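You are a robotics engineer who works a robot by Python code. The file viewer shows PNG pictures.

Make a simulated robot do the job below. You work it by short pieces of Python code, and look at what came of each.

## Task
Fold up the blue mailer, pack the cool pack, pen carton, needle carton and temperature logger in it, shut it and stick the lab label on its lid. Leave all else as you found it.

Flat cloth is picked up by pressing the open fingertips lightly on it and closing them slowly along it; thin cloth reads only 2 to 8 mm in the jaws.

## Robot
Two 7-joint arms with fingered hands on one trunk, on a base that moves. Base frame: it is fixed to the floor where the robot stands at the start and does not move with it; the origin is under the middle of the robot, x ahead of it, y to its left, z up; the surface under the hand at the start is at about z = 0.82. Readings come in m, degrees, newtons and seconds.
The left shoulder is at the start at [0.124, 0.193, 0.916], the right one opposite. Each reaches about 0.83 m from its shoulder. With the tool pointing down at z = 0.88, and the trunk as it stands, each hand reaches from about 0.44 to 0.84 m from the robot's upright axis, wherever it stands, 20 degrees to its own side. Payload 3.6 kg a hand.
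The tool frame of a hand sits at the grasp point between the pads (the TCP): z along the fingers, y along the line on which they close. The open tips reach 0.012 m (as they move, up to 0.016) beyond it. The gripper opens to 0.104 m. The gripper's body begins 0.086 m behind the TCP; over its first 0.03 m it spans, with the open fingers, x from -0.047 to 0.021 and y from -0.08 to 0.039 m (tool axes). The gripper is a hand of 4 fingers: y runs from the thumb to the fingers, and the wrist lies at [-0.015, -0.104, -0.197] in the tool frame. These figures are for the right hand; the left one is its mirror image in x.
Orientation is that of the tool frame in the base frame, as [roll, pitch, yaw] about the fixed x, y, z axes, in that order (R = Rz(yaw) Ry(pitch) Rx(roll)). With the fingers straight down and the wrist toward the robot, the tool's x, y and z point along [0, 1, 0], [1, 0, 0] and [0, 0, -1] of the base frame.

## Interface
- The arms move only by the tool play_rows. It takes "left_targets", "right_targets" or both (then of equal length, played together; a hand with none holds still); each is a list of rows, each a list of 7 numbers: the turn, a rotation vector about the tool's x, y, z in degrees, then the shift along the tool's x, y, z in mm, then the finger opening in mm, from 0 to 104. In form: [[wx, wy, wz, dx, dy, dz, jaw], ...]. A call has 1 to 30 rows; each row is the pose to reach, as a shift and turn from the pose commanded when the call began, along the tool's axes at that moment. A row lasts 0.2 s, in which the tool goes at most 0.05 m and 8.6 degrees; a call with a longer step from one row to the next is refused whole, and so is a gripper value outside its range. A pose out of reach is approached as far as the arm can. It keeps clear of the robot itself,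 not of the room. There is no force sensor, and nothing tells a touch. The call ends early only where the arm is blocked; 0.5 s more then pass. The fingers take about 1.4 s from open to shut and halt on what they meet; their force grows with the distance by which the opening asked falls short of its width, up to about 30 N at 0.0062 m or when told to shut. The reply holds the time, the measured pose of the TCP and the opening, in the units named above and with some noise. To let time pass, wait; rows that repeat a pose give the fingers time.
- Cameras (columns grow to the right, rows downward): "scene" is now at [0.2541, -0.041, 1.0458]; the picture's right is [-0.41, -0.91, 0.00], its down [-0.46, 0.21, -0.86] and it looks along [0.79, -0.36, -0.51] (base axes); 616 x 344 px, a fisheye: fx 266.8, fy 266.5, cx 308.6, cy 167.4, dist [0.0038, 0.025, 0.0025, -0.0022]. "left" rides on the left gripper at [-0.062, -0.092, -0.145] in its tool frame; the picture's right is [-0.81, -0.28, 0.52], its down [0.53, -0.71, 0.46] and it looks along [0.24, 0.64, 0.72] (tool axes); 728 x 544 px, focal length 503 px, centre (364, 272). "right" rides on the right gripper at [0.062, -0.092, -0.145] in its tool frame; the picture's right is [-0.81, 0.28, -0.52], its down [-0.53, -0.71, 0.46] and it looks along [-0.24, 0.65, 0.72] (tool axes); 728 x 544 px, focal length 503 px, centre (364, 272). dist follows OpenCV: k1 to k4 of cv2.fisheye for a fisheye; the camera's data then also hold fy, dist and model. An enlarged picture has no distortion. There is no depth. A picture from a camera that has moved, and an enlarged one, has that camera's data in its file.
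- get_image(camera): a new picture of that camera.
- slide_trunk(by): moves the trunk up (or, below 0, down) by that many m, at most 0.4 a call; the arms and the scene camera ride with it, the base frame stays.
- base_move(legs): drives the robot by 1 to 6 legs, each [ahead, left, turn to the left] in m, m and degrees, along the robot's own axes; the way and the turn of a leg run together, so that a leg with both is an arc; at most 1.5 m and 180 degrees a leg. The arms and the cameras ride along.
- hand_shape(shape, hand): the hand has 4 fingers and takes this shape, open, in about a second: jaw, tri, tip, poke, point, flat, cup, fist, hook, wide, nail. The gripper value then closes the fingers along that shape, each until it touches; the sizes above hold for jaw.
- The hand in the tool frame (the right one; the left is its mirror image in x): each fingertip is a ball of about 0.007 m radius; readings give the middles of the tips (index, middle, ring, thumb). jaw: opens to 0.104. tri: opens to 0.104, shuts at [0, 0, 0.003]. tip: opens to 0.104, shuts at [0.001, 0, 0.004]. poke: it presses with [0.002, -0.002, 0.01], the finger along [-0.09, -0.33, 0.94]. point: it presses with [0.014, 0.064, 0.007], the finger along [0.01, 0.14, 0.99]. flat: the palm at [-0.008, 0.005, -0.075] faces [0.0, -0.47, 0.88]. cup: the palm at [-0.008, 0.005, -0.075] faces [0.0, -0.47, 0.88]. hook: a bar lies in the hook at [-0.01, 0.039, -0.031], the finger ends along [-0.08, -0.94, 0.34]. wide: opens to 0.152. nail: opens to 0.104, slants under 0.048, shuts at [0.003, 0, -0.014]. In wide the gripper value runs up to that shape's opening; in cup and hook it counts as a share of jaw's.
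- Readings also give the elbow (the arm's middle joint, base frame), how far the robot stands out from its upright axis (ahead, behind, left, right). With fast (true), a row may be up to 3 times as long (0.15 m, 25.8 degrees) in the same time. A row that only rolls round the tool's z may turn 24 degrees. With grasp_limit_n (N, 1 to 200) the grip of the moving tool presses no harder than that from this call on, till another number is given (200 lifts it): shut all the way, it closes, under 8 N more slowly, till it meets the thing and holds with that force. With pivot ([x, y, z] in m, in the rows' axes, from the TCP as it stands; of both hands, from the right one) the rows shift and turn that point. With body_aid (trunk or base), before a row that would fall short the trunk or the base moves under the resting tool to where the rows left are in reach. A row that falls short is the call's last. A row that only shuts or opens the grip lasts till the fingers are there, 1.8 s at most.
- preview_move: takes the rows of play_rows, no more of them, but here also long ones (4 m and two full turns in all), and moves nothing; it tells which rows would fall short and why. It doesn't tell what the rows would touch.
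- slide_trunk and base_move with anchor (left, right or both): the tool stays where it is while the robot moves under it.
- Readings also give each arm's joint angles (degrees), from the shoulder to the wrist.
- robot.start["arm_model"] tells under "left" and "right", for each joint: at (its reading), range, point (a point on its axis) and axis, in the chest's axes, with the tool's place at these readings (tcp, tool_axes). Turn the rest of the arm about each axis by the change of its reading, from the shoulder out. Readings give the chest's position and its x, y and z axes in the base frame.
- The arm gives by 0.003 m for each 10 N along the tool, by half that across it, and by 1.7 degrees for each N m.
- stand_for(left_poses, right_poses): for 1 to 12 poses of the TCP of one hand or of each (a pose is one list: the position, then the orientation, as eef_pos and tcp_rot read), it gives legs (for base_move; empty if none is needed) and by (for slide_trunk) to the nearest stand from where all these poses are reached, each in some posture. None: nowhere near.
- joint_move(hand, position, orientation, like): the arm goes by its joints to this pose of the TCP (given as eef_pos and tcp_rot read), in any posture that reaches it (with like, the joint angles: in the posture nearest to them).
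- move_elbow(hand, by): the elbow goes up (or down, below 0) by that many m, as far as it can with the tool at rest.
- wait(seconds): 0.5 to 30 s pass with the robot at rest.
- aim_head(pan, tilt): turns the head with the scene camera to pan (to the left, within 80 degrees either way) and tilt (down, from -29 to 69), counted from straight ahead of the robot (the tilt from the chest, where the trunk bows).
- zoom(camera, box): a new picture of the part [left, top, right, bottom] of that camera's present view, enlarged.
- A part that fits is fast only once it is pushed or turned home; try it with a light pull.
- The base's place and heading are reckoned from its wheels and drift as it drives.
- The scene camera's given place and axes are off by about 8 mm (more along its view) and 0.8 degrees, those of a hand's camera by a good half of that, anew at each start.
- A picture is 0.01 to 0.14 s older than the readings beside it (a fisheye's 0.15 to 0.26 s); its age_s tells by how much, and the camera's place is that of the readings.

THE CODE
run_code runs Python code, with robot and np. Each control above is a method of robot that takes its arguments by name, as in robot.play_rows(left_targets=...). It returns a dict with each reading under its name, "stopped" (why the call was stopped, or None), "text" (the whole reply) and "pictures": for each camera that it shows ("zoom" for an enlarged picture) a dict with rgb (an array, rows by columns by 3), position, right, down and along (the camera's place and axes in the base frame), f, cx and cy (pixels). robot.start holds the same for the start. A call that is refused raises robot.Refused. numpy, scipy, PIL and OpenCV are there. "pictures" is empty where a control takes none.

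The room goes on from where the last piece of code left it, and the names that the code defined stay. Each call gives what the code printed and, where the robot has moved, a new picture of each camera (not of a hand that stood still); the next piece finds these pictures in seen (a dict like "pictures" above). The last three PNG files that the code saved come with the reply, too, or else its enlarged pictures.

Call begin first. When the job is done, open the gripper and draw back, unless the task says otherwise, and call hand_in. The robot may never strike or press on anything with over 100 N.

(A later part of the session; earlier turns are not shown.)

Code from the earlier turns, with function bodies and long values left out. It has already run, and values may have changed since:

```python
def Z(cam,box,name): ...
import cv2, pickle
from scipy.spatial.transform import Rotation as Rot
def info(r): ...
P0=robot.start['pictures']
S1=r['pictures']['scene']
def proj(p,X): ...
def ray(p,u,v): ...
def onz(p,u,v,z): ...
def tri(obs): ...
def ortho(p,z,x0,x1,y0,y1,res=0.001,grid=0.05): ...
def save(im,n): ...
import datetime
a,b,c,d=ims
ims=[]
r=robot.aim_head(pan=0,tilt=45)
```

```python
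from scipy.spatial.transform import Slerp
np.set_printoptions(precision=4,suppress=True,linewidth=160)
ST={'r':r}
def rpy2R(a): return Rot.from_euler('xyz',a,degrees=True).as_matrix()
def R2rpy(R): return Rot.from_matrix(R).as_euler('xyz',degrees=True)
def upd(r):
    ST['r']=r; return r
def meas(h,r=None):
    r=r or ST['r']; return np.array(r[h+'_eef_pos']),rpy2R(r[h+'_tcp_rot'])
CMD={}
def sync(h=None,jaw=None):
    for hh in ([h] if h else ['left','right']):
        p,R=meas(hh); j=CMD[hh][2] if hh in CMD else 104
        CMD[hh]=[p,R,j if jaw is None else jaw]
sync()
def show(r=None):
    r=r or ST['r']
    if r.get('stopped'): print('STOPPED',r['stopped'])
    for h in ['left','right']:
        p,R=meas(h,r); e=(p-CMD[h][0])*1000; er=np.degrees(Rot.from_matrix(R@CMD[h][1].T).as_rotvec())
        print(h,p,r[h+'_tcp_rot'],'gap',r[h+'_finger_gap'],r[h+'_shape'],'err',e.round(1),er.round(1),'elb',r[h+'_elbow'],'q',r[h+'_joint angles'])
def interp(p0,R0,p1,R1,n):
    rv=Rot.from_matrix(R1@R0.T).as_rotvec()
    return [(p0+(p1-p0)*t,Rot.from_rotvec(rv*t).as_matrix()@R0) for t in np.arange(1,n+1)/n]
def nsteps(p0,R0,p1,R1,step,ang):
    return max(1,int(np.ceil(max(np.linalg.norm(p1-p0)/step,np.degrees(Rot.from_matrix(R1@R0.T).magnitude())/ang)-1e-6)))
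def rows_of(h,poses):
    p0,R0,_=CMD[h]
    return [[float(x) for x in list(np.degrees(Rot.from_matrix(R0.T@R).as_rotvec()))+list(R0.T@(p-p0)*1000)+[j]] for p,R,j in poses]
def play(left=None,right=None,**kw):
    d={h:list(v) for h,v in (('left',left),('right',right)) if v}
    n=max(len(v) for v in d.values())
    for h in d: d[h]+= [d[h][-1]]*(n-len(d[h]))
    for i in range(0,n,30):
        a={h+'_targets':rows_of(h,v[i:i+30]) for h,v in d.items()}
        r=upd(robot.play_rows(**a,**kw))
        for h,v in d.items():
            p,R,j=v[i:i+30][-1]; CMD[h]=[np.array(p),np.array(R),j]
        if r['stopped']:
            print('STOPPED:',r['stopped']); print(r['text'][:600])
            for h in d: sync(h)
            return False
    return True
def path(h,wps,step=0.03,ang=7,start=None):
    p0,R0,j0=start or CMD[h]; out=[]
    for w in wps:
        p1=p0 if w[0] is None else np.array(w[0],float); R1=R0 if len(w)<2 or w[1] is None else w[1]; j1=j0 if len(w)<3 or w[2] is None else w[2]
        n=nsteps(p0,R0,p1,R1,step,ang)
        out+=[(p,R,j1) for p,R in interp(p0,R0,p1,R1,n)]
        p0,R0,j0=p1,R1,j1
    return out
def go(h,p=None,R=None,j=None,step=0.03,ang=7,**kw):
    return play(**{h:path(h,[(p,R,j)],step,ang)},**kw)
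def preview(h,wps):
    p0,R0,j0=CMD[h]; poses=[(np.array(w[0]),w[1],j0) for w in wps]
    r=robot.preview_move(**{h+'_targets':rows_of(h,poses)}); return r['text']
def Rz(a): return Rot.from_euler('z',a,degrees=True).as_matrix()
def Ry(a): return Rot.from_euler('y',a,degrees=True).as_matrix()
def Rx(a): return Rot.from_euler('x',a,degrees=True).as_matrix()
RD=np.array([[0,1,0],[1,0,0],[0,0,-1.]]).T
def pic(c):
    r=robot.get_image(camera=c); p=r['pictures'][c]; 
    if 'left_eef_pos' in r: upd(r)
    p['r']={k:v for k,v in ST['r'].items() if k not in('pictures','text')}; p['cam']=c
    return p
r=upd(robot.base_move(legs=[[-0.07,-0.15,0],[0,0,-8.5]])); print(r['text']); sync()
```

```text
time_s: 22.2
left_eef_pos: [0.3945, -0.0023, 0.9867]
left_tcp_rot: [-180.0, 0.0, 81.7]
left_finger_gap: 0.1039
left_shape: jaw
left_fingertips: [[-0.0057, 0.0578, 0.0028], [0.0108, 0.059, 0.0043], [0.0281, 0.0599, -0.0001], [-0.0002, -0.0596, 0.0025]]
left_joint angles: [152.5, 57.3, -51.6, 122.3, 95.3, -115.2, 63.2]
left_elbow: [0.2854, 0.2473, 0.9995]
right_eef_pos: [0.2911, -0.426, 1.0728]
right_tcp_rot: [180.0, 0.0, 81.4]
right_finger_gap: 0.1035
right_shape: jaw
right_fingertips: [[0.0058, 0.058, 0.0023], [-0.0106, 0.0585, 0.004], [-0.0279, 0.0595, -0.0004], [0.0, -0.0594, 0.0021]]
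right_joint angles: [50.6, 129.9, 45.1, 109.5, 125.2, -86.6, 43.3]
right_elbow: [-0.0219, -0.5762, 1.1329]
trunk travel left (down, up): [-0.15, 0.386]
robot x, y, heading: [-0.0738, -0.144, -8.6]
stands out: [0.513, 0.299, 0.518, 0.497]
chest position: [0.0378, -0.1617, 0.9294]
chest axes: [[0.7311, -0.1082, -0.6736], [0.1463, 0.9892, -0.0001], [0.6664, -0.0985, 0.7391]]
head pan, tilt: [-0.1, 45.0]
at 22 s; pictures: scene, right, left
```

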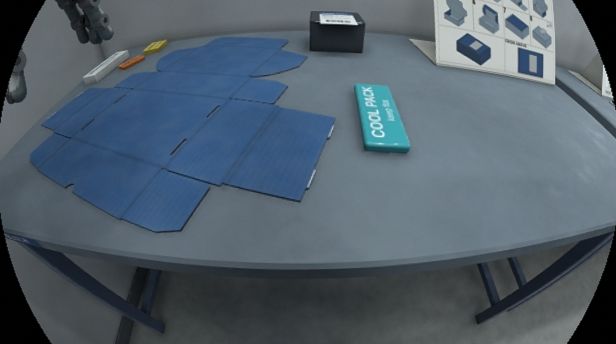

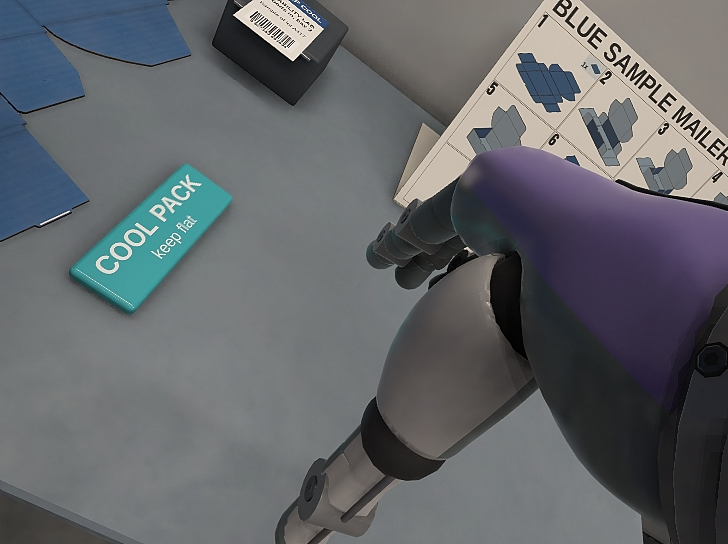

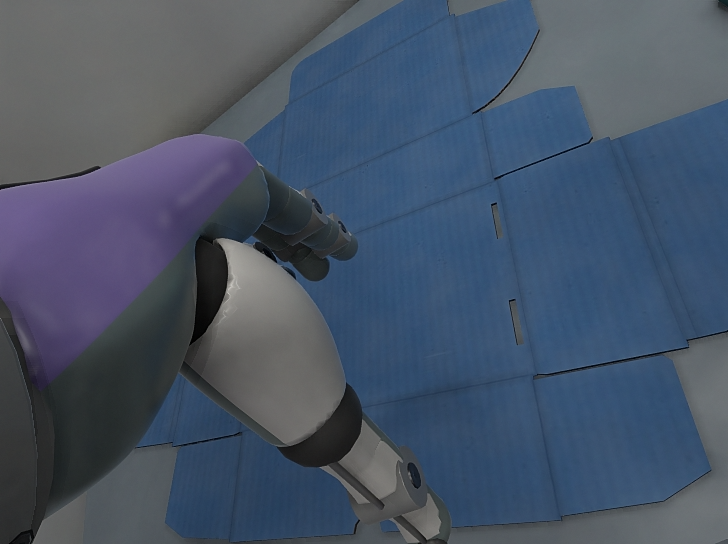

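```python
AM=robot.start['arm_model']
def fk_chest(h,q):
    m=AM[h]; T=np.eye(4); pts=[]
    for i in range(7):
        a=np.array(m['axis'][i]); a/=np.linalg.norm(a); c=np.array(m['point'][i]); 
        pts.append(T[:3,:3]@c+T[:3,3])
        R=Rot.from_rotvec(a*np.radians(q[i]-m['at'][i])).as_matrix()
        Ti=np.eye(4); Ti[:3,:3]=R; Ti[:3,3]=c-R@c; T=T@Ti
    Rt=np.array(m['tool_axes']).T
    return T[:3,:3]@np.array(m['tcp'])+T[:3,3],T[:3,:3]@Rt,np.array(pts)
def chest(r=None):
    r=r or ST['r']; return np.array(r['chest position']),np.array(r['chest axes']).T
def fk(h,q,ch=None):
    c,C=ch or chest(); p,R,pts=fk_chest(h,q); return c+C@p,C@R,pts@C.T+c
print(fk('left',ST['r']['left_joint angles']))
r=upd(robot.slide_trunk(by=0.2)); print(r['text']); sync()
```

```text
(array([ 0.3934, -0.0025,  0.9861]), array([[ 0.1447,  0.9894, -0.001 ],
       [ 0.9894, -0.1448,  0.    ],
       [-0.0001, -0.001 , -0.9999]]), array([[ 0.0707, -0.0406,  0.9159],
       [ 0.0806,  0.0267,  0.9159],
       [ 0.1391,  0.0977,  0.9333],
       [ 0.2855,  0.2493,  0.9976],
       [ 0.3017,  0.186 ,  1.0688],
       [ 0.2924,  0.0275,  1.1834],
       [ 0.3252,  0.0227,  1.1395]]))
time_s: 25.2
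left_eef_pos: [0.3933, -0.003, 1.1861]
left_tcp_rot: [-179.9, 0.0, 81.6]
left_finger_gap: 0.1039
left_shape: jaw
left_fingertips: [[-0.0057, 0.0578, 0.0028], [0.0108, 0.059, 0.0043], [0.0281, 0.0599, -0.0001], [-0.0002, -0.0596, 0.0025]]
left_joint angles: [136.8, 52.9, -50.1, 115.3, 87.1, -115.4, 57.2]
left_elbow: [0.2655, 0.24, 1.1857]
right_eef_pos: [0.292, -0.4257, 1.2722]
right_tcp_rot: [180.0, 0.1, 81.5]
right_finger_gap: 0.1035
right_shape: jaw
right_fingertips: [[0.0058, 0.058, 0.0023], [-0.0106, 0.0585, 0.004], [-0.0279, 0.0595, -0.0004], [0.0, -0.0594, 0.0021]]
right_joint angles: [35.9, 135.1, 40.6, 103.9, 125.4, -80.4, 38.8]
right_elbow: [-0.0461, -0.5526, 1.352]
trunk travel left (down, up): [-0.35, 0.186]
robot x, y, heading: [-0.0738, -0.1441, -8.6]
stands out: [0.513, 0.274, 0.505, 0.478]
chest position: [-0.009, -0.1564, 1.1264]
chest axes: [[0.8411, -0.1245, -0.5264], [0.1465, 0.9892, 0.0], [0.5207, -0.0771, 0.8502]]
head pan, tilt: [-0.1, 45.0]
at 25 s; pictures: scene, right, left
```

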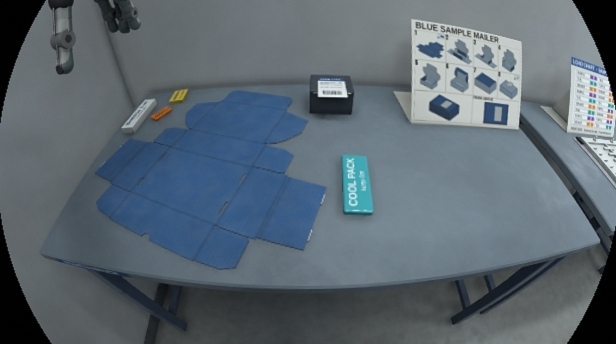

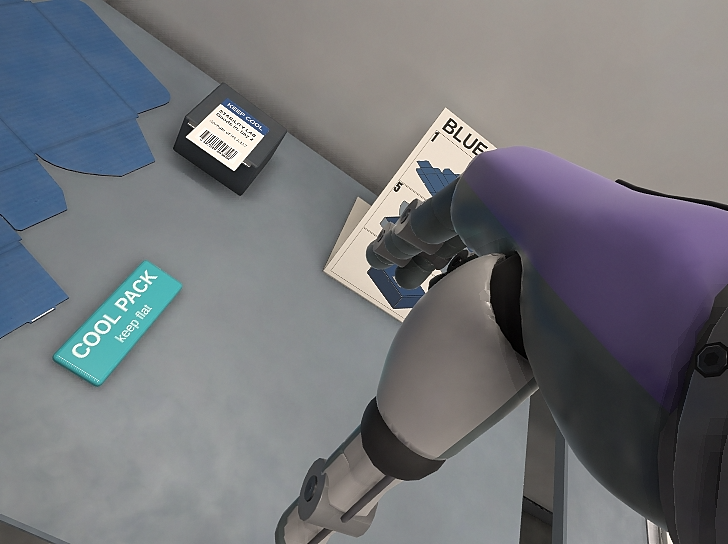

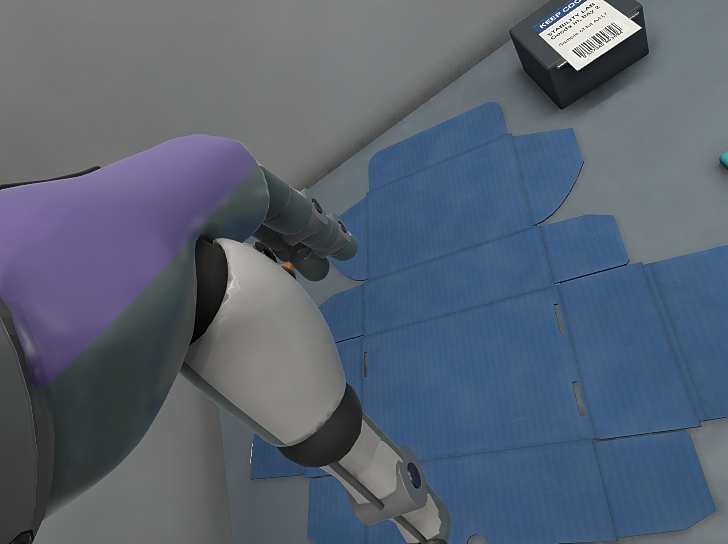

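```python
RW=Rz(8.6)   # work = RW @ base
def meas(h,r=None):
    r=r or ST['r']; return RW@np.array(r[h+'_eef_pos']),RW@rpy2R(r[h+'_tcp_rot'])
def chest(r=None):
    r=r or ST['r']; return RW@np.array(r['chest position']),RW@np.array(r['chest axes']).T
def show(r=None):
    r=r or ST['r']
    if r.get('stopped'): print('STOPPED',r['stopped'])
    for h in ['left','right']:
        p,R=meas(h,r); e=(p-CMD[h][0])*1000; er=np.degrees(Rot.from_matrix(R@CMD[h][1].T).as_rotvec())
        print(h,p,'gap',r[h+'_finger_gap'],r[h+'_shape'],'err',e.round(1),er.round(1),'elb',(RW@np.array(r[h+'_elbow'])).round(3),'q',r[h+'_joint angles'])
CAL={c:np.zeros(6) for c in ['scene','left','right']}
def wrap(p,c):
    q=dict(p); q['cam']=c
    q['raw']=(RW@np.array(p['position']),RW@np.array([p['right'],p['down'],p['along']]).T)
    q['r']={k:v for k,v in ST['r'].items() if k not in('pictures','text')}
    return recal(q)
def recal(q,cal=None):
    q=dict(q); o,C=q['raw']; x=(cal or CAL)[q['cam']]
    U,_,Vt=np.linalg.svd(C); C=U@Vt
    q['position']=o+C@x[:3]; C2=C@Rot.from_rotvec(x[3:]).as_matrix()
    q['right'],q['down'],q['along']=C2.T
    return q
def pic(c):
    r=robot.get_image(camera=c)
    if 'left_eef_pos' in r: upd(r)
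    return wrap(r['pictures'][c],c)
def Z(c,box,name=None):
    r=robot.zoom(camera=c,box=[int(b) for b in box]); p=wrap(r['pictures']['zoom'],c)
    if name: save(p['rgb'],name)
    return p
def jmove(h,p,R,like=None):
    kw={} if like is None else {'like':[float(x) for x in like]}
    r=upd(robot.joint_move(hand=h,position=[float(x) for x in RW.T@np.array(p)],orientation=[float(x) for x in R2rpy(RW.T@R)],**kw))
    if r['stopped']: print('STOPPED',r['stopped']); sync(h)
    else: CMD[h]=[np.array(p,float),R,CMD[h][2]]
sync(); show()
print(chest())
S=pic('scene'); save(ortho(S,0.82,0.2,1.1,-0.7,0.5),'z1.png')
IM=[S,pic('left'),pic('right')]
```

```text
left [0.3893 0.0558 1.1861] gap 0.1039 jaw err [0. 0. 0.] [0. 0. 0.] elb [0.227 0.277 1.186] q [136.8, 52.9, -50.1, 115.3, 87.1, -115.4, 57.2]
right [ 0.3524 -0.3772  1.2722] gap 0.1035 jaw err [0. 0. 0.] [0. 0. 0.] elb [ 0.037 -0.553  1.352] q [35.9, 135.1, 40.6, 103.9, 125.4, -80.4, 38.8]
(array([ 0.0145, -0.156 ,  1.1264]), array([[ 0.8503, -0.0031,  0.5264],
       [ 0.0027,  1.    ,  0.0016],
       [-0.5264,  0.    ,  0.8502]]))
at 25 s; pictures: z1.png
```

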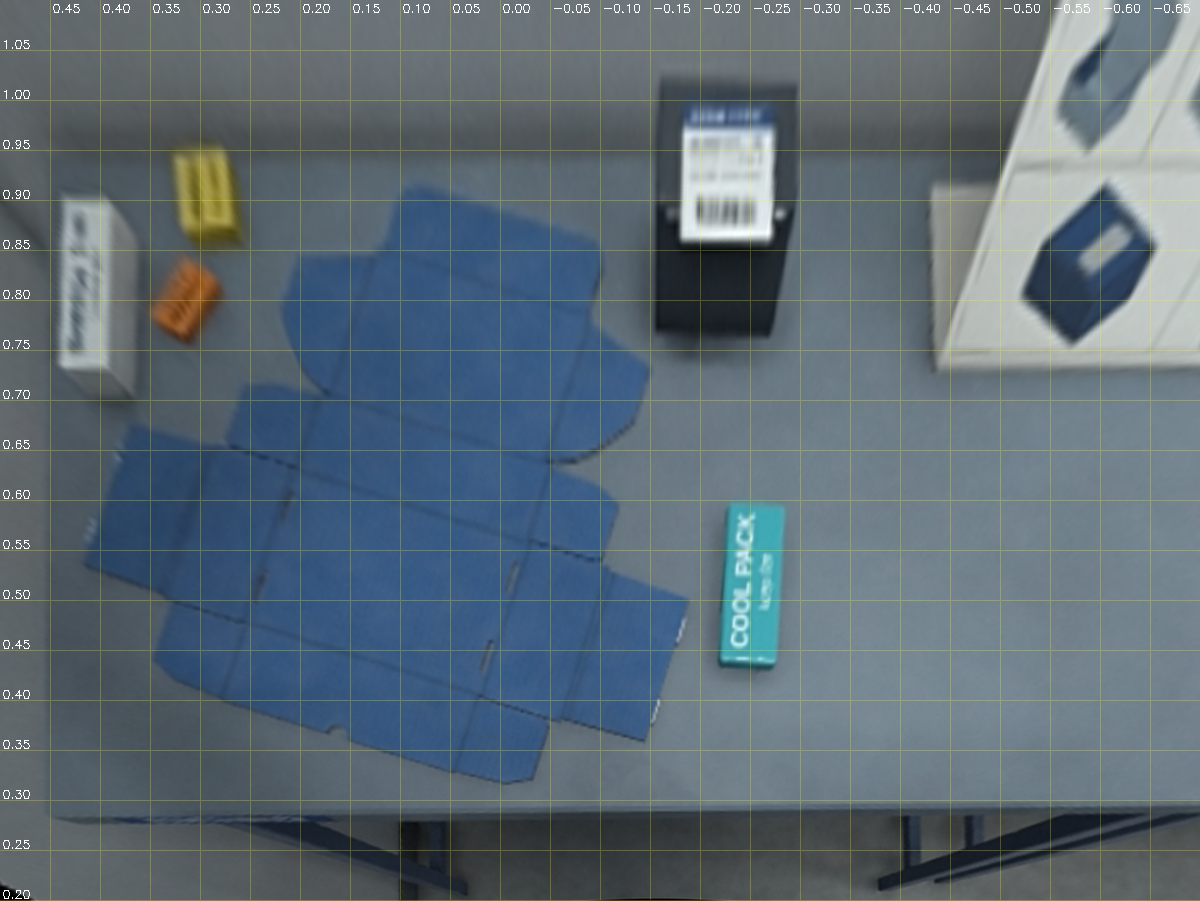

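```python
def snap(c):
    p=pic(c); IM.append(p); return p
go('right',[0.45,-0.25,1.05],Rz(10)@RD); show(); snap('right')
go('left',[0.40,0.15,1.05],RD); show(); snap('left')
go('left',[0.42,0.22,0.98],Rz(-25)@Ry(15)@RD); show(); snap('left')
go('left',[0.55,0.15,0.98],Rz(-35)@Ry(20)@RD); show(); snap('left')
go('left',[0.42,0.02,0.95],Rz(10)@Ry(5)@RD); show(); snap('left')
go('left',[0.45,0.25,1.15],Rz(0)@RD); show(); snap('left')
def sheet(ps,n,cols=3,sc=0.6):
    ims=[cv2.resize(p['rgb'] if isinstance(p,dict) else p,(int(728*sc),int(544*sc)),interpolation=cv2.INTER_AREA) for p in ps]
    while len(ims)%cols: ims.append(np.zeros_like(ims[0]))
    save(np.vstack([np.hstack(ims[i:i+cols]) for i in range(0,len(ims),cols)]),n)
sheet(IM[3:],'z1.png')
```

```text
left [0.3897 0.0559 1.1865] gap 0.1039 jaw err [0.4 0.1 0.4] [0. 0. 0.] elb [0.225 0.273 1.189] q [136.4, 53.1, -50.2, 115.6, 86.9, -115.1, 57.2]
right [ 0.4483 -0.2505  1.0495] gap 0.1038 jaw err [-1.7 -0.5 -0.5] [ 0.2  0.1 -0.1] elb [ 0.203 -0.53   1.303] q [-6.8, 140.1, 55.0, 120.8, 88.8, -56.7, 69.5]
left [0.3996 0.1497 1.0493] gap 0.1039 jaw err [-0.4 -0.3 -0.7] [-0.   0.1  0.2] elb [0.102 0.342 1.13 ] q [119.1, 81.4, -59.0, 126.9, 80.8, -86.8, 44.2]
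right [ 0.4481 -0.2506  1.0496] gap 0.1038 jaw err [-1.9 -0.6 -0.4] [ 0.3  0.1 -0.1] elb [ 0.203 -0.531  1.305] q [-7.0, 139.9, 55.4, 120.9, 88.6, -57.0, 69.6]
left [0.42   0.2214 0.9803] gap 0.1039 jaw err [0.  1.4 0.3] [ 0.  -0.2 -0.2] elb [0.114 0.341 1.116] q [111.1, 79.1, -62.9, 103.1, 92.3, -84.4, -1.5]
right [ 0.4477 -0.2502  1.0498] gap 0.1038 jaw err [-2.3 -0.2 -0.2] [ 0.2  0.  -0.1] elb [ 0.203 -0.531  1.305] q [-7.0, 139.9, 55.4, 121.0, 88.6, -57.0, 69.6]
left [0.5498 0.15   0.9819] gap 0.1039 jaw err [-0.2 -0.   1.9] [-0.2 -0.2 -0. ] elb [0.263 0.247 1.119] q [120.4, 46.9, -69.4, 68.7, 86.1, -91.1, -14.2]
right [ 0.4478 -0.2495  1.0491] gap 0.1038 jaw err [-2.2  0.5 -0.9] [ 0.2  0.  -0.1] elb [ 0.203 -0.529  1.304] q [-6.5, 139.9, 55.7, 120.8, 89.2, -57.3, 69.2]
left [0.4187 0.0198 0.9507] gap 0.1039 jaw err [-1.3 -0.2  0.7] [ 0.1 -0.3 -0.3] elb [0.226 0.285 1.098] q [113.1, 56.5, -71.3, 131.3, 61.7, -96.6, 78.8]
right [ 0.4482 -0.2499  1.0489] gap 0.1038 jaw err [-1.8  0.1 -1.1] [ 0.2  0.  -0.1] elb [ 0.205 -0.527  1.306] q [-6.8, 139.9, 55.5, 120.9, 88.8, -57.1, 69.5]
left [0.4518 0.2501 1.151 ] gap 0.1039 jaw err [1.8 0.1 1. ] [-0.2 -0.2  0. ] elb [0.145 0.329 1.152] q [128.2, 72.4, -53.8, 94.3, 82.0, -97.4, 18.4]
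right [ 0.4481 -0.2499  1.0487] gap 0.1038 jaw err [-1.9  0.1 -1.3] [ 0.2  0.1 -0.1] elb [ 0.205 -0.527  1.309] q [-7.6, 140.0, 55.0, 121.2, 87.9, -56.6, 70.2]
at 37 s; pictures: scene, right, left, z1.png
```

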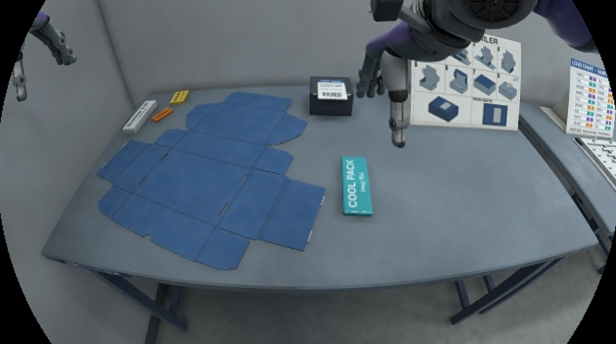

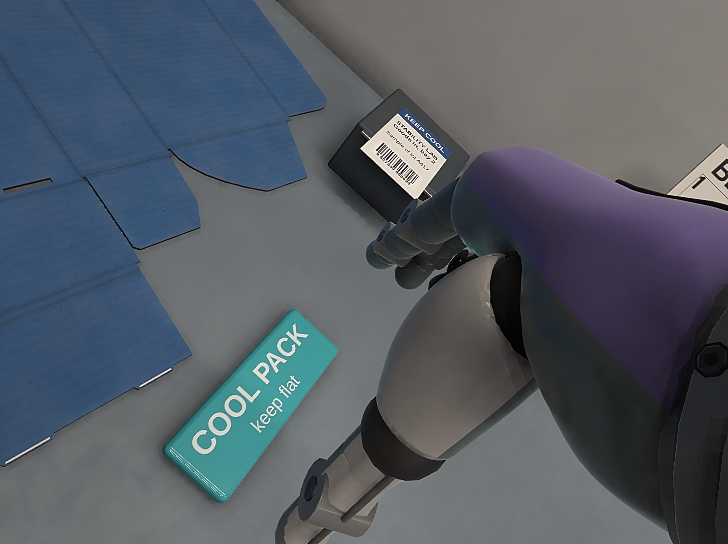

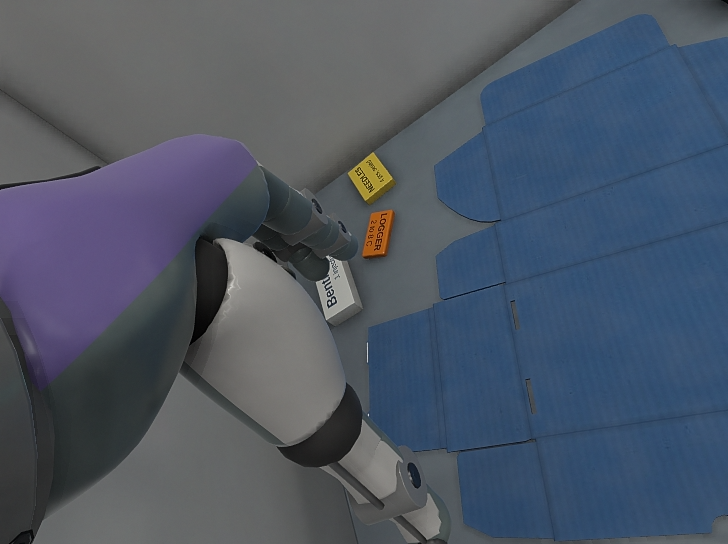

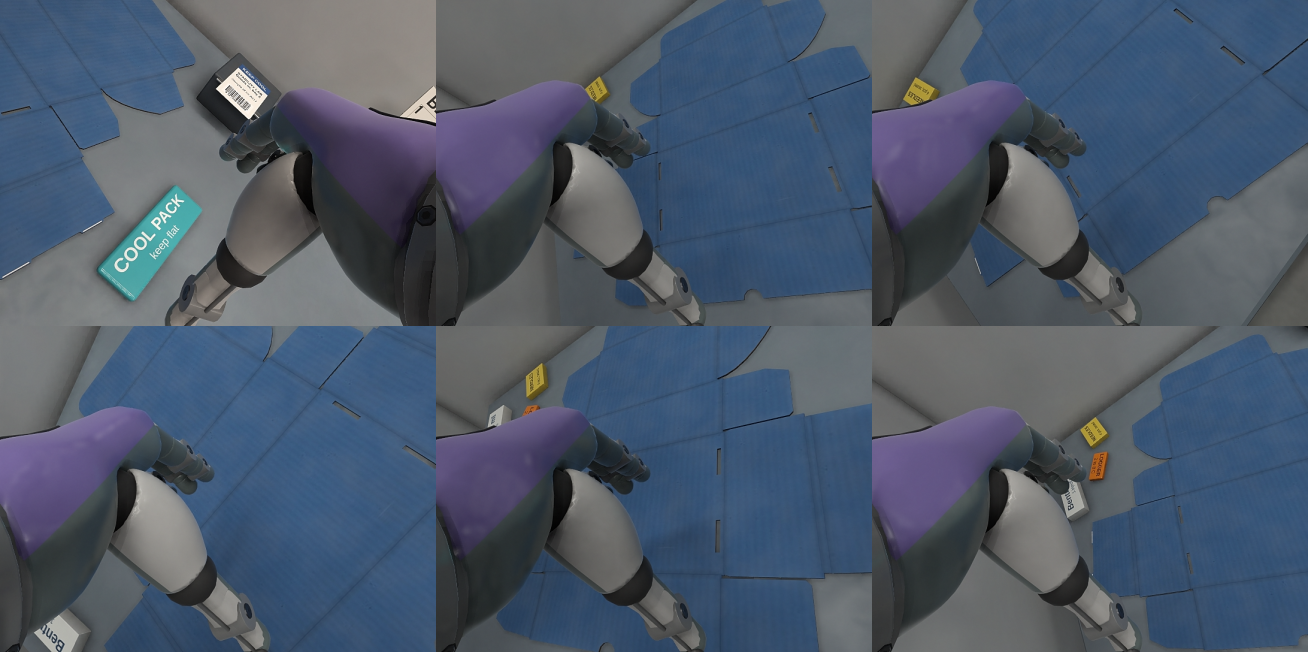

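```python
from scipy.optimize import least_squares
def ik(h,p,R,q0,ch=None,w=0.002):
    rg=np.array(AM[h]['range']); q0=np.clip(np.array(q0,float),rg[:,0]+1,rg[:,1]-1)
    def f(q):
        pp,RR,_=fk(h,q,ch)
        return np.r_[(pp-p)*100,Rot.from_matrix(RR@R.T).as_rotvec()*20,(q-q0)*w]
    s=least_squares(f,q0,bounds=(rg[:,0]+0.5,rg[:,1]-0.5))
    pp,RR,pts=fk(h,s.x,ch)
    return s.x,np.linalg.norm(pp-p),np.degrees(Rot.from_matrix(RR@R.T).magnitude()),pts
ql=[119.1, 81.4, -59.0, 126.9, 80.8, -86.8, 44.2]
print(fk_chest('left',ql)[:2])
import itertools
for s in itertools.product([1,-1],repeat=4):
    q=np.array(ql)*[1,1,s[0],1,s[1],s[2],s[3]]
    p,R,_=fk_chest('right',q); print(s,p,R[:,2],R[:,1])
```

```text
(array([0.3691, 0.3025, 0.1371]), array([[ 0.0008,  0.8524,  0.5228],
       [ 1.    , -0.0006, -0.0007],
       [-0.0003,  0.5228, -0.8524]]))
(1, 1, 1, 1) [ 0.3691 -0.3025  0.1371] [ 0.5229  0.0007 -0.8524] [0.8524 0.0007 0.5229]
(1, 1, 1, -1) [ 0.3762 -0.3523  0.155 ] [ 0.7376 -0.6008 -0.3083] [ 0.5674  0.7989 -0.1995]
(1, 1, -1, 1) [-0.0239 -0.265   0.3335] [-0.6656  0.6611  0.3463] [-0.6049 -0.7497  0.2685]
(1, 1, -1, -1) [-0.0036 -0.2858  0.3784] [-0.4509  0.0597  0.8906] [-0.8898  0.0487 -0.4538]
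(1, -1, 1, 1) [ 0.0213 -0.3858  0.3958] [-0.5446 -0.7155  0.4376] [-0.5538  0.6986  0.453 ]
(1, -1, 1, -1) [-0.0124 -0.3666  0.359 ] [-0.9905 -0.1347  0.0279] [ 0.0379 -0.0724  0.9966]
(1, -1, -1, 1) [ 0.3768 -0.2815  0.1568] [0.9805 0.1875 0.0579] [ 0.0335  0.1312 -0.9908]
(1, -1, -1, -1) [ 0.3563 -0.2331  0.147 ] [ 0.5347  0.7684 -0.3516] [ 0.6253 -0.6397 -0.447 ]
(-1, 1, 1, 1) [-0.225  -0.3731  0.2452] [0.4997 0.1233 0.8573] [-0.8281 -0.2221  0.5146]
(-1, 1, 1, -1) [-0.2308 -0.4262  0.2427] [ 0.0898 -0.6057  0.7906] [-0.2838  0.7454  0.6032]
(-1, 1, -1, 1) [-0.2285 -0.3309 -0.1937] [-0.1697  0.6465 -0.7438] [ 0.2287 -0.7083 -0.6678]
(-1, 1, -1, -1) [-0.2709 -0.3634 -0.1967] [-0.5799 -0.0824 -0.8105] [ 0.7728  0.2593 -0.5792]
(-1, -1, 1, 1) [-0.2714 -0.4671 -0.1836] [ 0.0479 -0.7202 -0.6921] [-0.3206  0.6451 -0.6935]
(-1, -1, 1, -1) [-0.2297 -0.4361 -0.1962] [ 0.4504 -0.0119 -0.8928] [-0.8546 -0.2951 -0.4272]
(-1, -1, -1, 1) [-0.2506 -0.3581  0.2431] [-0.5331  0.0452  0.8448] [0.8029 0.3417 0.4884]
(-1, -1, -1, -1) [-0.2454 -0.3065  0.2299] [-0.1308  0.7536  0.6442] [ 0.2687 -0.5985  0.7547]
at 37 s; pictures: none, as the robot has not moved
```

```python
jmove('right',[0.45,-0.30,1.05],Rz(15)@RD,like=[115,75,60,120,80,-87,44]); show()
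snap('right')
go('right',[0.42,-0.10,1.02],Rz(25)@RD); snap('right')
go('right',[0.46,-0.06,0.97],Rz(35)@Ry(15)@RD); show(); snap('right')
go('right',[0.56,-0.12,0.99],Rz(45)@Ry(15)@RD); snap('right')
go('right',[0.42,-0.14,0.95],Rz(0)@Ry(0)@RD); show(); snap('right')
go('right',[0.40,-0.15,1.1],Rz(20)@Ry(-15)@RD); show(); snap('right')
go('right',[0.42,-0.40,1.1],Rz(0)@RD); show()
sheet(IM[9:],'z1.png')
for pan,tilt in [(25,45),(10,55),(30,35)]:
    upd(robot.aim_head(pan=pan,tilt=tilt)); snap('scene')
```

```text
left [0.4514 0.2512 1.1506] gap 0.1039 jaw err [1.4 1.2 0.6] [-0.1 -0.1  0.1] elb [0.145 0.329 1.152] q [130.6, 72.5, -56.1, 94.0, 82.5, -97.4, 18.5]
right [ 0.4497 -0.2996  1.0509] gap 0.1038 jaw err [-0.3  0.4  0.9] [-0.1  0.2 -0.1] elb [ 0.262 -0.553  1.072] q [105.0, 45.0, -42.1, 121.1, 67.0, -103.5, 45.2]
left [0.4514 0.2513 1.1509] gap 0.1039 jaw err [1.4 1.3 0.9] [-0.1 -0.1  0. ] elb [0.142 0.324 1.153] q [130.9, 72.3, -56.0, 93.8, 82.4, -97.7, 18.4]
right [ 0.4603 -0.0592  0.9693] gap 0.1038 jaw err [ 0.3  0.8 -0.7] [-0.1  0.4 -0.2] elb [ 0.345 -0.358  1.086] q [113.8, 6.8, -66.6, 87.9, 66.1, -95.5, 39.6]
left [0.4515 0.2509 1.1511] gap 0.1039 jaw err [1.5 0.9 1.1] [-0.1 -0.1  0. ] elb [0.145 0.329 1.152] q [130.6, 72.5, -56.1, 94.0, 82.5, -97.4, 18.5]
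right [ 0.4193 -0.1403  0.9496] gap 0.1038 jaw err [-0.7 -0.3 -0.4] [-0.1 -0.3  0.3] elb [ 0.331 -0.435  1.075] q [111.7, 21.6, -74.6, 122.0, 49.6, -107.2, 87.9]
left [0.4512 0.2492 1.1518] gap 0.1039 jaw err [ 1.2 -0.8  1.8] [-0.1 -0.1  0.1] elb [0.14  0.329 1.155] q [129.9, 72.8, -56.3, 94.4, 82.5, -96.8, 18.6]
right [ 0.3976 -0.1509  1.1006] gap 0.1038 jaw err [-2.4 -0.9  0.6] [ 0.2  0.1 -0.1] elb [ 0.309 -0.488  1.171] q [128.9, 31.5, -65.3, 131.6, 62.5, -96.4, 74.4]
left [0.4512 0.2492 1.1519] gap 0.1039 jaw err [ 1.2 -0.8  1.9] [-0.1 -0.1  0.1] elb [0.14  0.329 1.159] q [129.4, 73.1, -56.5, 94.7, 82.6, -96.2, 18.7]
right [ 0.4185 -0.4009  1.1003] gap 0.1038 jaw err [-1.5 -0.9  0.3] [0.2 0.1 0.1] elb [ 0.178 -0.624  1.143] q [122.6, 66.1, -54.9, 122.9, 79.7, -98.9, 51.9]
at 55 s; pictures: scene, right, z1.png
```

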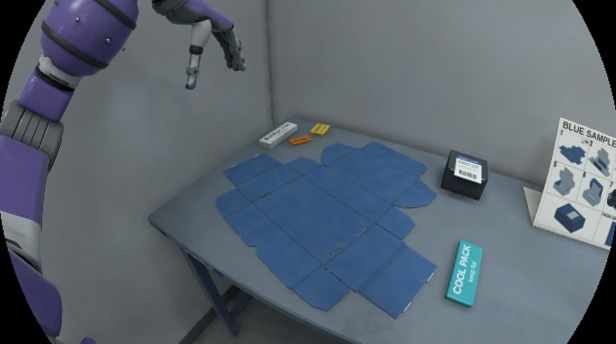

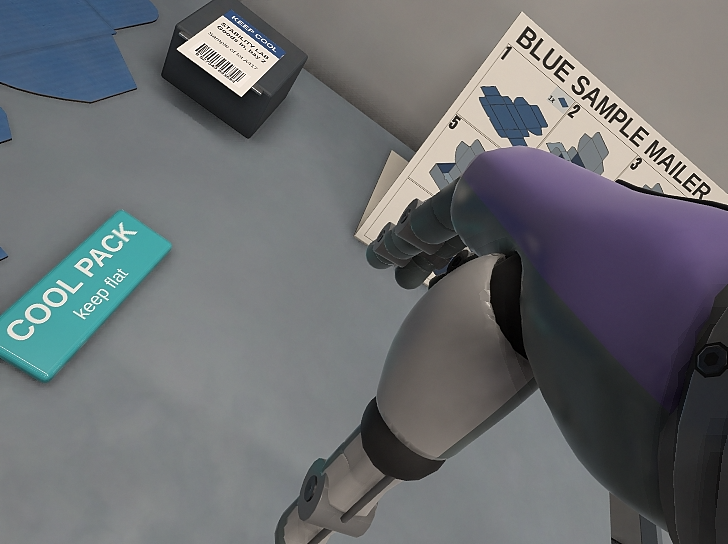

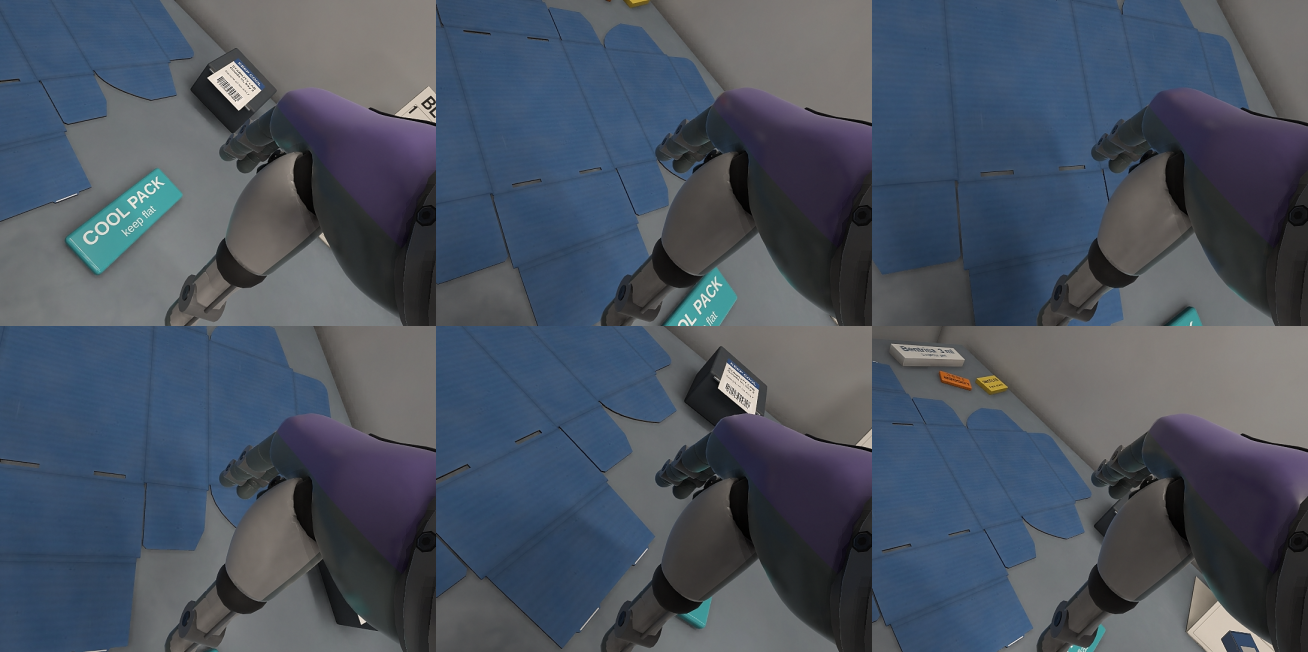

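```python
def orthoF(p,O,A,B,a0,a1,b0,b1,res=0.0005,grid=0.02,gain=1.0):
    # picture up = +A, picture left = +B
    xs=np.arange(a1,a0,-res); ys=np.arange(b1,b0,-res)
    X=np.asarray(O)+xs[:,None,None]*np.asarray(A)+ys[None,:,None]*np.asarray(B)
    uv=proj(p,X).astype(np.float32)
    im=np.ascontiguousarray(cv2.remap(p['rgb'],uv[...,0],uv[...,1],cv2.INTER_CUBIC))
    if gain!=1: im=np.clip(im.astype(float)*gain,0,255).astype(np.uint8)
    if grid:
        ov=im.copy()
        for x in np.arange(np.ceil(a0/grid)*grid,a1,grid):
            i=int(round((a1-x)/res)); cv2.line(ov,(0,i),(im.shape[1],i),(255,255,0),1)
            for m in (im,ov): cv2.putText(m,'%d'%round(x*1000),(2,i-2),0,0.4,(255,255,255),1)
        for y in np.arange(np.ceil(b0/grid)*grid,b1,grid):
            j=int(round((b1-y)/res)); cv2.line(ov,(j,0),(j,im.shape[0]),(255,255,0),1)
            for m in (im,ov): cv2.putText(m,'%d'%round(y*1000),(j+2,12),0,0.4,(255,255,255),1)
        im=cv2.addWeighted(im,0.8,ov,0.2,0)
    return im
print([(i,p['cam']) for i,p in enumerate(IM)])
Ob=np.array([0.525,0.125,0.823]); Rb=Rz(-17)
save(orthoF(IM[4],Ob,Rb[:,0],Rb[:,1],-0.2,0.42,-0.32,0.32,gain=1.5),'z1.png')
save(orthoF(IM[14],Ob,Rb[:,0],Rb[:,1],-0.2,0.42,-0.32,0.32,gain=1.5),'z2.png')
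```

```text
[(0, 'scene'), (1, 'left'), (2, 'right'), (3, 'right'), (4, 'left'), (5, 'left'), (6, 'left'), (7, 'left'), (8, 'left'), (9, 'right'), (10, 'right'), (11, 'right'), (12, 'right'), (13, 'right'), (14, 'right'), (15, 'scene'), (16, 'scene'), (17, 'scene')]
at 55 s; pictures: z1.png, z2.png
```

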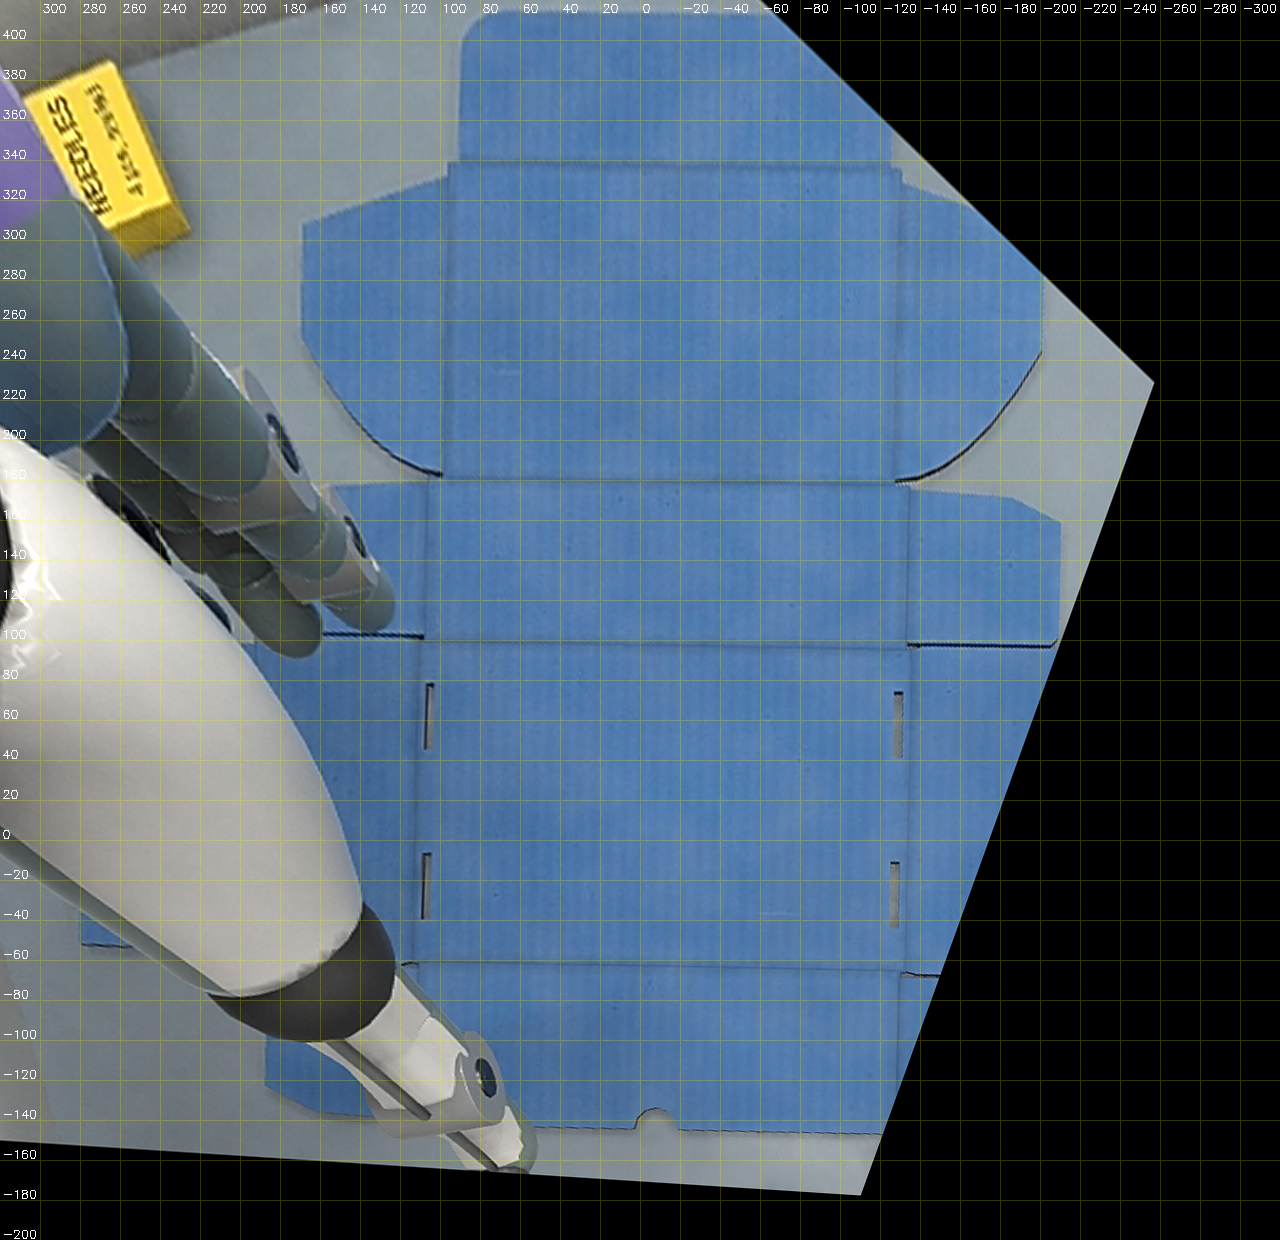

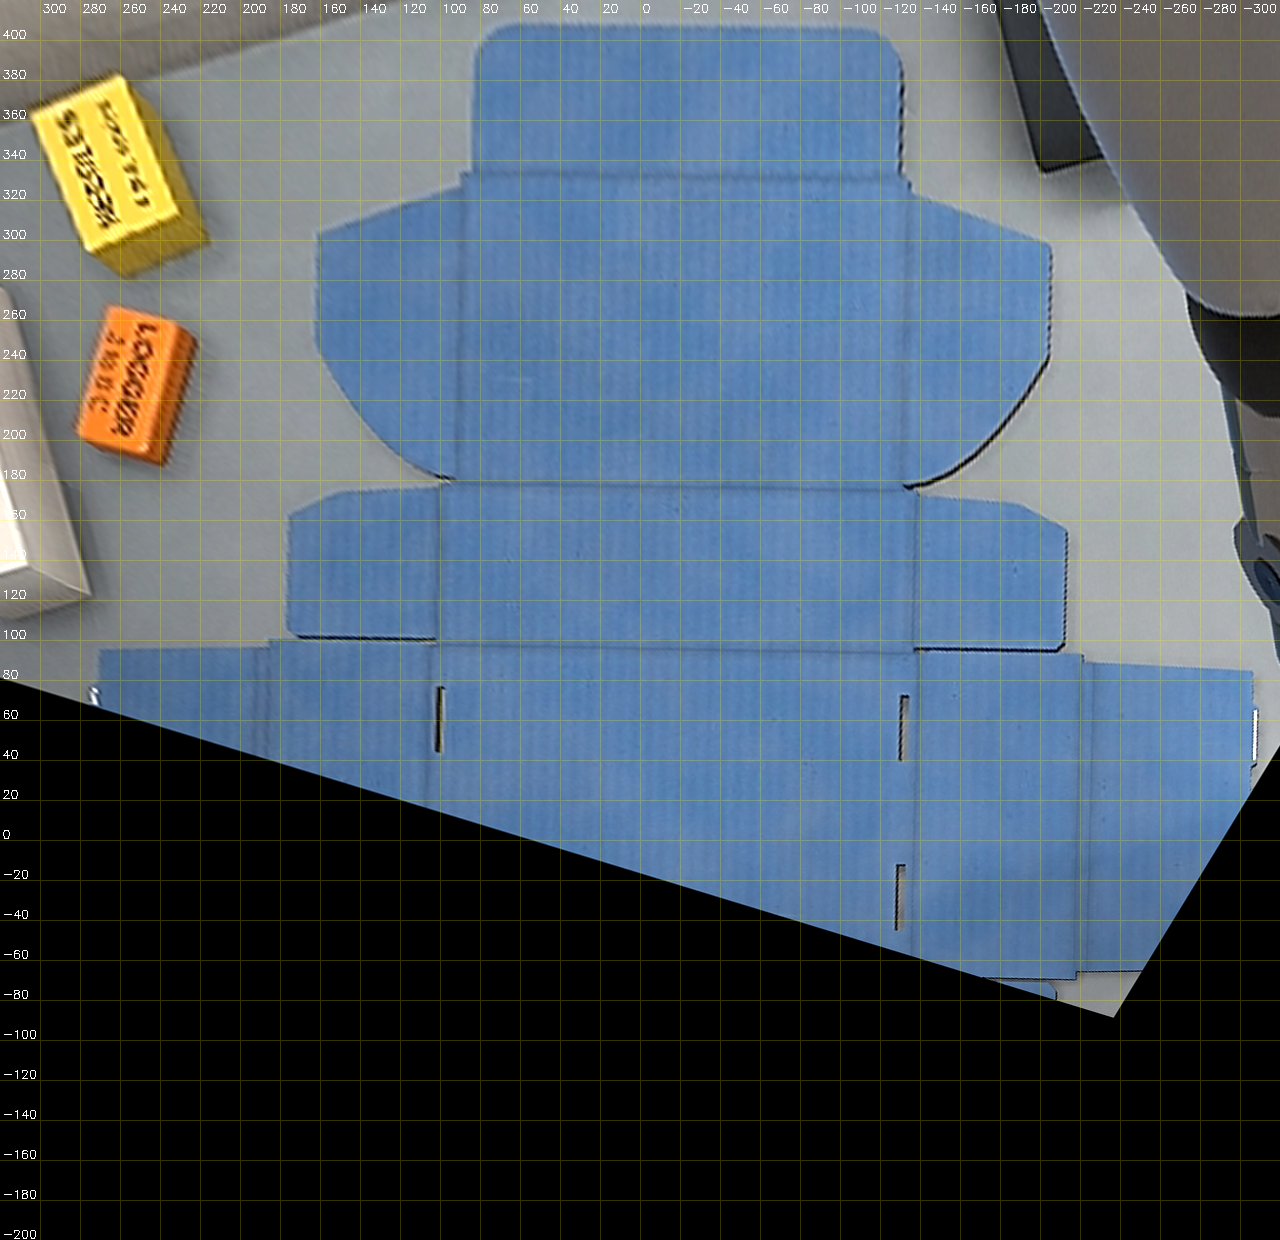

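```python
from scipy.ndimage import map_coordinates
mR=np.zeros((544,728),np.uint8)
cv2.fillPoly(mR,[np.array([(728,170),(620,170),(520,135),(470,140),(435,175),(392,198),(352,255),(390,300),(365,390),(345,425),(290,465),(260,544),(728,544)])],1)
mL=cv2.dilate(mR[:,::-1].copy(),np.ones((15,15)))
mL=np.maximum(mL,np.roll(mL,-15,0))
HM={'right':mR,'left':mL}
def blue(p):
    a=p['rgb'].astype(np.float32); return a[...,2]-a[...,0]
names=['a1','a2','a3','a4','a5','a6','a7','a8','a9','s1','s2','s3','s4']
g0=np.array([162,197,77,292,184,394,107,313,290,114.5,119.5,26,58.])
def segs(g):
    a1,a2,a3,a4,a5,a6,a7,a8,a9,s1,s2,s3,s4=g
    L=[((-a1,20),(-a1,115),(-1,0),6),((-138,a2),(-92,a2),(0,1),4),((92,a2),(138,a2),(0,1),4),((a3,215),(a3,285),(1,0),5),((-a3,215),(-a3,285),(-1,0),5),
       ((-20,a4),(20,a4),(0,1),4),((237,a5),(283,a5),(0,1),4),((a6,5),(a6,82),(1,0),5),((328,a7),(370,a7),(0,1),4),((a8,118),(a9,178),(0.94,0.34),5)]
    SL=[]
    for sg in (1,-1):
        SL+=[((sg*32,s1),(sg*52,s1),(0,1),3),((sg*32,s2),(sg*52,s2),(0,-1),3),((sg*s3,117),(sg*s3,117),(sg,0),1),((sg*s4,117),(sg*s4,117),(-sg,0),1)]
    P=[];N=[];K=[]
    for k,LL in enumerate((L,SL)):
      for a,b,n,m in LL:
        for sv in (1,-1):
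            for t in np.linspace(0,1,m):
                q=np.array(a)*(1-t)+np.array(b)*t; P.append([q[0],q[1]*sv]); N.append([n[0],n[1]*sv]); K.append(k)
    return np.array(P)/1000,np.array(N),np.array(K)
def b2w(P,bp):
    P=np.atleast_2d(P); R=Rz(bp[3]); Q=np.c_[P[:,:2],P[:,2] if P.shape[1]>2 else np.zeros(len(P))]; return Q@R.T+bp[:3]
def detect(p,bp,g,win,slots):
    P,N,K=segs(g); bl=blue(p); out=[]
    for i in range(len(P)):
        if K[i]==1 and (not slots or p['cam']=='scene'): continue
        w=win if K[i]==0 else 0.003
        ts=np.linspace(-w,w,61); uv=proj(p,b2w(P[i]+ts[:,None]*N[i],bp))
        H,W=bl.shape
        if uv.min()<3 or uv[:,0].max()>W-4 or uv[:,1].max()>H-4: continue
        if p['cam'] in HM and 'zoom' not in p and HM[p['cam']][uv[:,1].astype(int),uv[:,0].astype(int)].any(): continue
        v=map_coordinates(bl,[uv[:,1],uv[:,0]],order=1)
        hi=np.median(v[:10]); lo=np.median(v[-10:]) if K[i]==0 else v[25:].min()
        if hi-lo<22: continue
        k=np.argmax(v<(hi+lo)/2)
        if k<3: continue
        t=(v[k-1]-(hi+lo)/2)/(v[k-1]-v[k]); out.append((i,*(uv[k-1]*(1-t)+uv[k]*t)))
    return np.array(out).reshape(-1,3)
def raysc(p,uv):
    q=dict(p); q['right'],q['down'],q['along']=np.eye(3); return np.array([ray(q,u,v) for u,v in uv]).reshape(-1,3)
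def unpack(x):
    cal={c:x[6*i:6*i+6]*[.001,.001,.001,.01745,.01745,.01745] for i,c in enumerate(['scene','left','right'])}
    return cal,x[18:22]*[.001,.001,.001,1],x[22:]
def resid(x,D,per=False):
    cal,bp,g=unpack(x); P,N,K=segs(g); R=Rz(bp[3]); out=[]
    for p,det,dc in D:
        q=recal(p,cal); d=dc@np.array([q['right'],q['down'],q['along']]); X=q['position']+d*((bp[2]-q['position'][2])/d[:,2])[:,None]
        B=((X-bp[:3])@R)[:,:2]; ii=det[:,0].astype(int)
        out.append(((B-P[ii])*N[ii]).sum(1)*1000*(0.6 if p['cam']=='scene' else 1))
    if per: return out
    pr=np.r_[x[0:3]/8,x[3:6]/.8,x[6:9]/4,x[9:12]/.5,x[12:15]/4,x[15:18]/.5]*2
    return np.r_[np.concatenate(out),pr,(x[22:]-g0)/10]
c0=Ob+Rb@np.array([0.0165,-0.013,0])
x=np.r_[np.zeros(18),c0*1000,-18.1,g0]
for win,sl in [(0.022,False),(0.012,False),(0.007,True),(0.005,True)]:
    cal,bp,g=unpack(x); D=[]
    for p in IM:
        det=detect(recal(p,cal),bp,g,win,sl)
        if len(det): D.append((p,det,raysc(p,det[:,1:])))
    s=least_squares(resid,x,args=(D,),loss='soft_l1',f_scale=1.0); x=s.x
    print(win,x.round(2)); print([(p['cam'][0],len(e),round(float(np.median(abs(e))),2)) for (p,_,_),e in zip(D,resid(x,D,True))])
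```

```text
0.022 [  2.5   -3.3   -3.47   0.57   0.58   0.56  -1.88  -1.93 -11.45  -0.25   0.     0.44   5.37   1.4  -10.69   0.18   0.08   0.26 536.97 109.74 820.98 -18.34
 165.07 201.41  78.73 299.23 189.47 405.24 110.51 321.04 298.72 114.5  119.5   26.    58.  ]
[('s', 40, 0.47), ('l', 37, 0.5), ('r', 30, 0.24), ('r', 34, 0.52), ('l', 24, 0.39), ('l', 18, 0.66), ('l', 7, 0.49), ('l', 23, 0.58), ('l', 39, 0.31), ('r', 32, 0.86), ('r', 24, 1.55), ('r', 19, 2.81), ('r', 20, 0.63), ('r', 29, 1.06), ('r', 51, 0.35), ('s', 51, 0.36), ('s', 43, 0.52), ('s', 61, 0.34)]
0.012 [  0.6   -5.64  -4.41   0.54   0.78   0.63  -2.66  -1.02 -11.66  -0.17   0.01   0.44   4.64   0.83 -11.45   0.2    0.13   0.25 537.22 110.44 821.65 -18.41
 165.43 201.6   78.5  299.37 189.59 405.23 110.99 320.64 298.55 114.5  119.5   26.    58.  ]
[('s', 92, 0.39), ('l', 40, 0.51), ('r', 33, 0.42), ('r', 34, 0.36), ('l', 29, 0.5), ('l', 19, 0.91), ('l', 8, 0.28), ('l', 23, 0.56), ('l', 39, 0.25), ('r', 34, 1.03), ('r', 32, 1.33), ('r', 21, 4.1), ('r', 20, 0.76), ('r', 33, 0.69), ('r', 54, 0.48), ('s', 92, 0.18), ('s', 92, 0.34), ('s', 92, 0.23)]
0.007 [  0.31  -5.73  -4.35   0.54   0.84   0.64  -2.85  -1.47 -11.5   -0.2    0.05   0.45   4.86   0.7  -11.32   0.17   0.12   0.24 537.29 110.06 821.57 -18.4
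 165.38 201.48  78.44 299.24 189.55 404.89 110.89 320.25 298.31 116.55 120.97  26.39  59.35]
[('s', 81, 0.27), ('l', 47, 0.41), ('r', 33, 0.36), ('r', 34, 0.28), ('l', 32, 0.43), ('l', 19, 0.88), ('l', 9, 0.39), ('l', 30, 0.38), ('l', 39, 0.28), ('r', 38, 0.66), ('r', 49, 0.8), ('r', 27, 0.7), ('r', 26, 0.43), ('r', 35, 0.73), ('r', 64, 0.27), ('s', 80, 0.14), ('s', 80, 0.27), ('s', 86, 0.21)]
0.005 [ -0.49  -4.95  -4.26   0.56   0.88   0.61  -2.11  -0.3  -11.17  -0.17   0.03   0.4    3.91   0.95 -12.43   0.15   0.17   0.22 536.42 110.15 821.23 -18.37
 165.2  201.42  78.47 298.89 189.49 405.09 110.78 320.31 298.51 117.58 122.18  26.83  59.8 ]
[('s', 53, 0.34), ('l', 53, 0.33), ('r', 34, 0.29), ('r', 40, 0.15), ('l', 55, 0.29), ('l', 27, 0.68), ('l', 9, 0.65), ('l', 39, 0.39), ('l', 53, 0.31), ('r', 39, 1.2), ('r', 56, 0.86), ('r', 25, 0.49), ('r', 34, 0.25), ('r', 47, 0.35), ('r', 76, 0.32), ('s', 60, 0.12), ('s', 56, 0.19), ('s', 59, 0.14)]
at 55 s; pictures: none, as the robot has not moved
```

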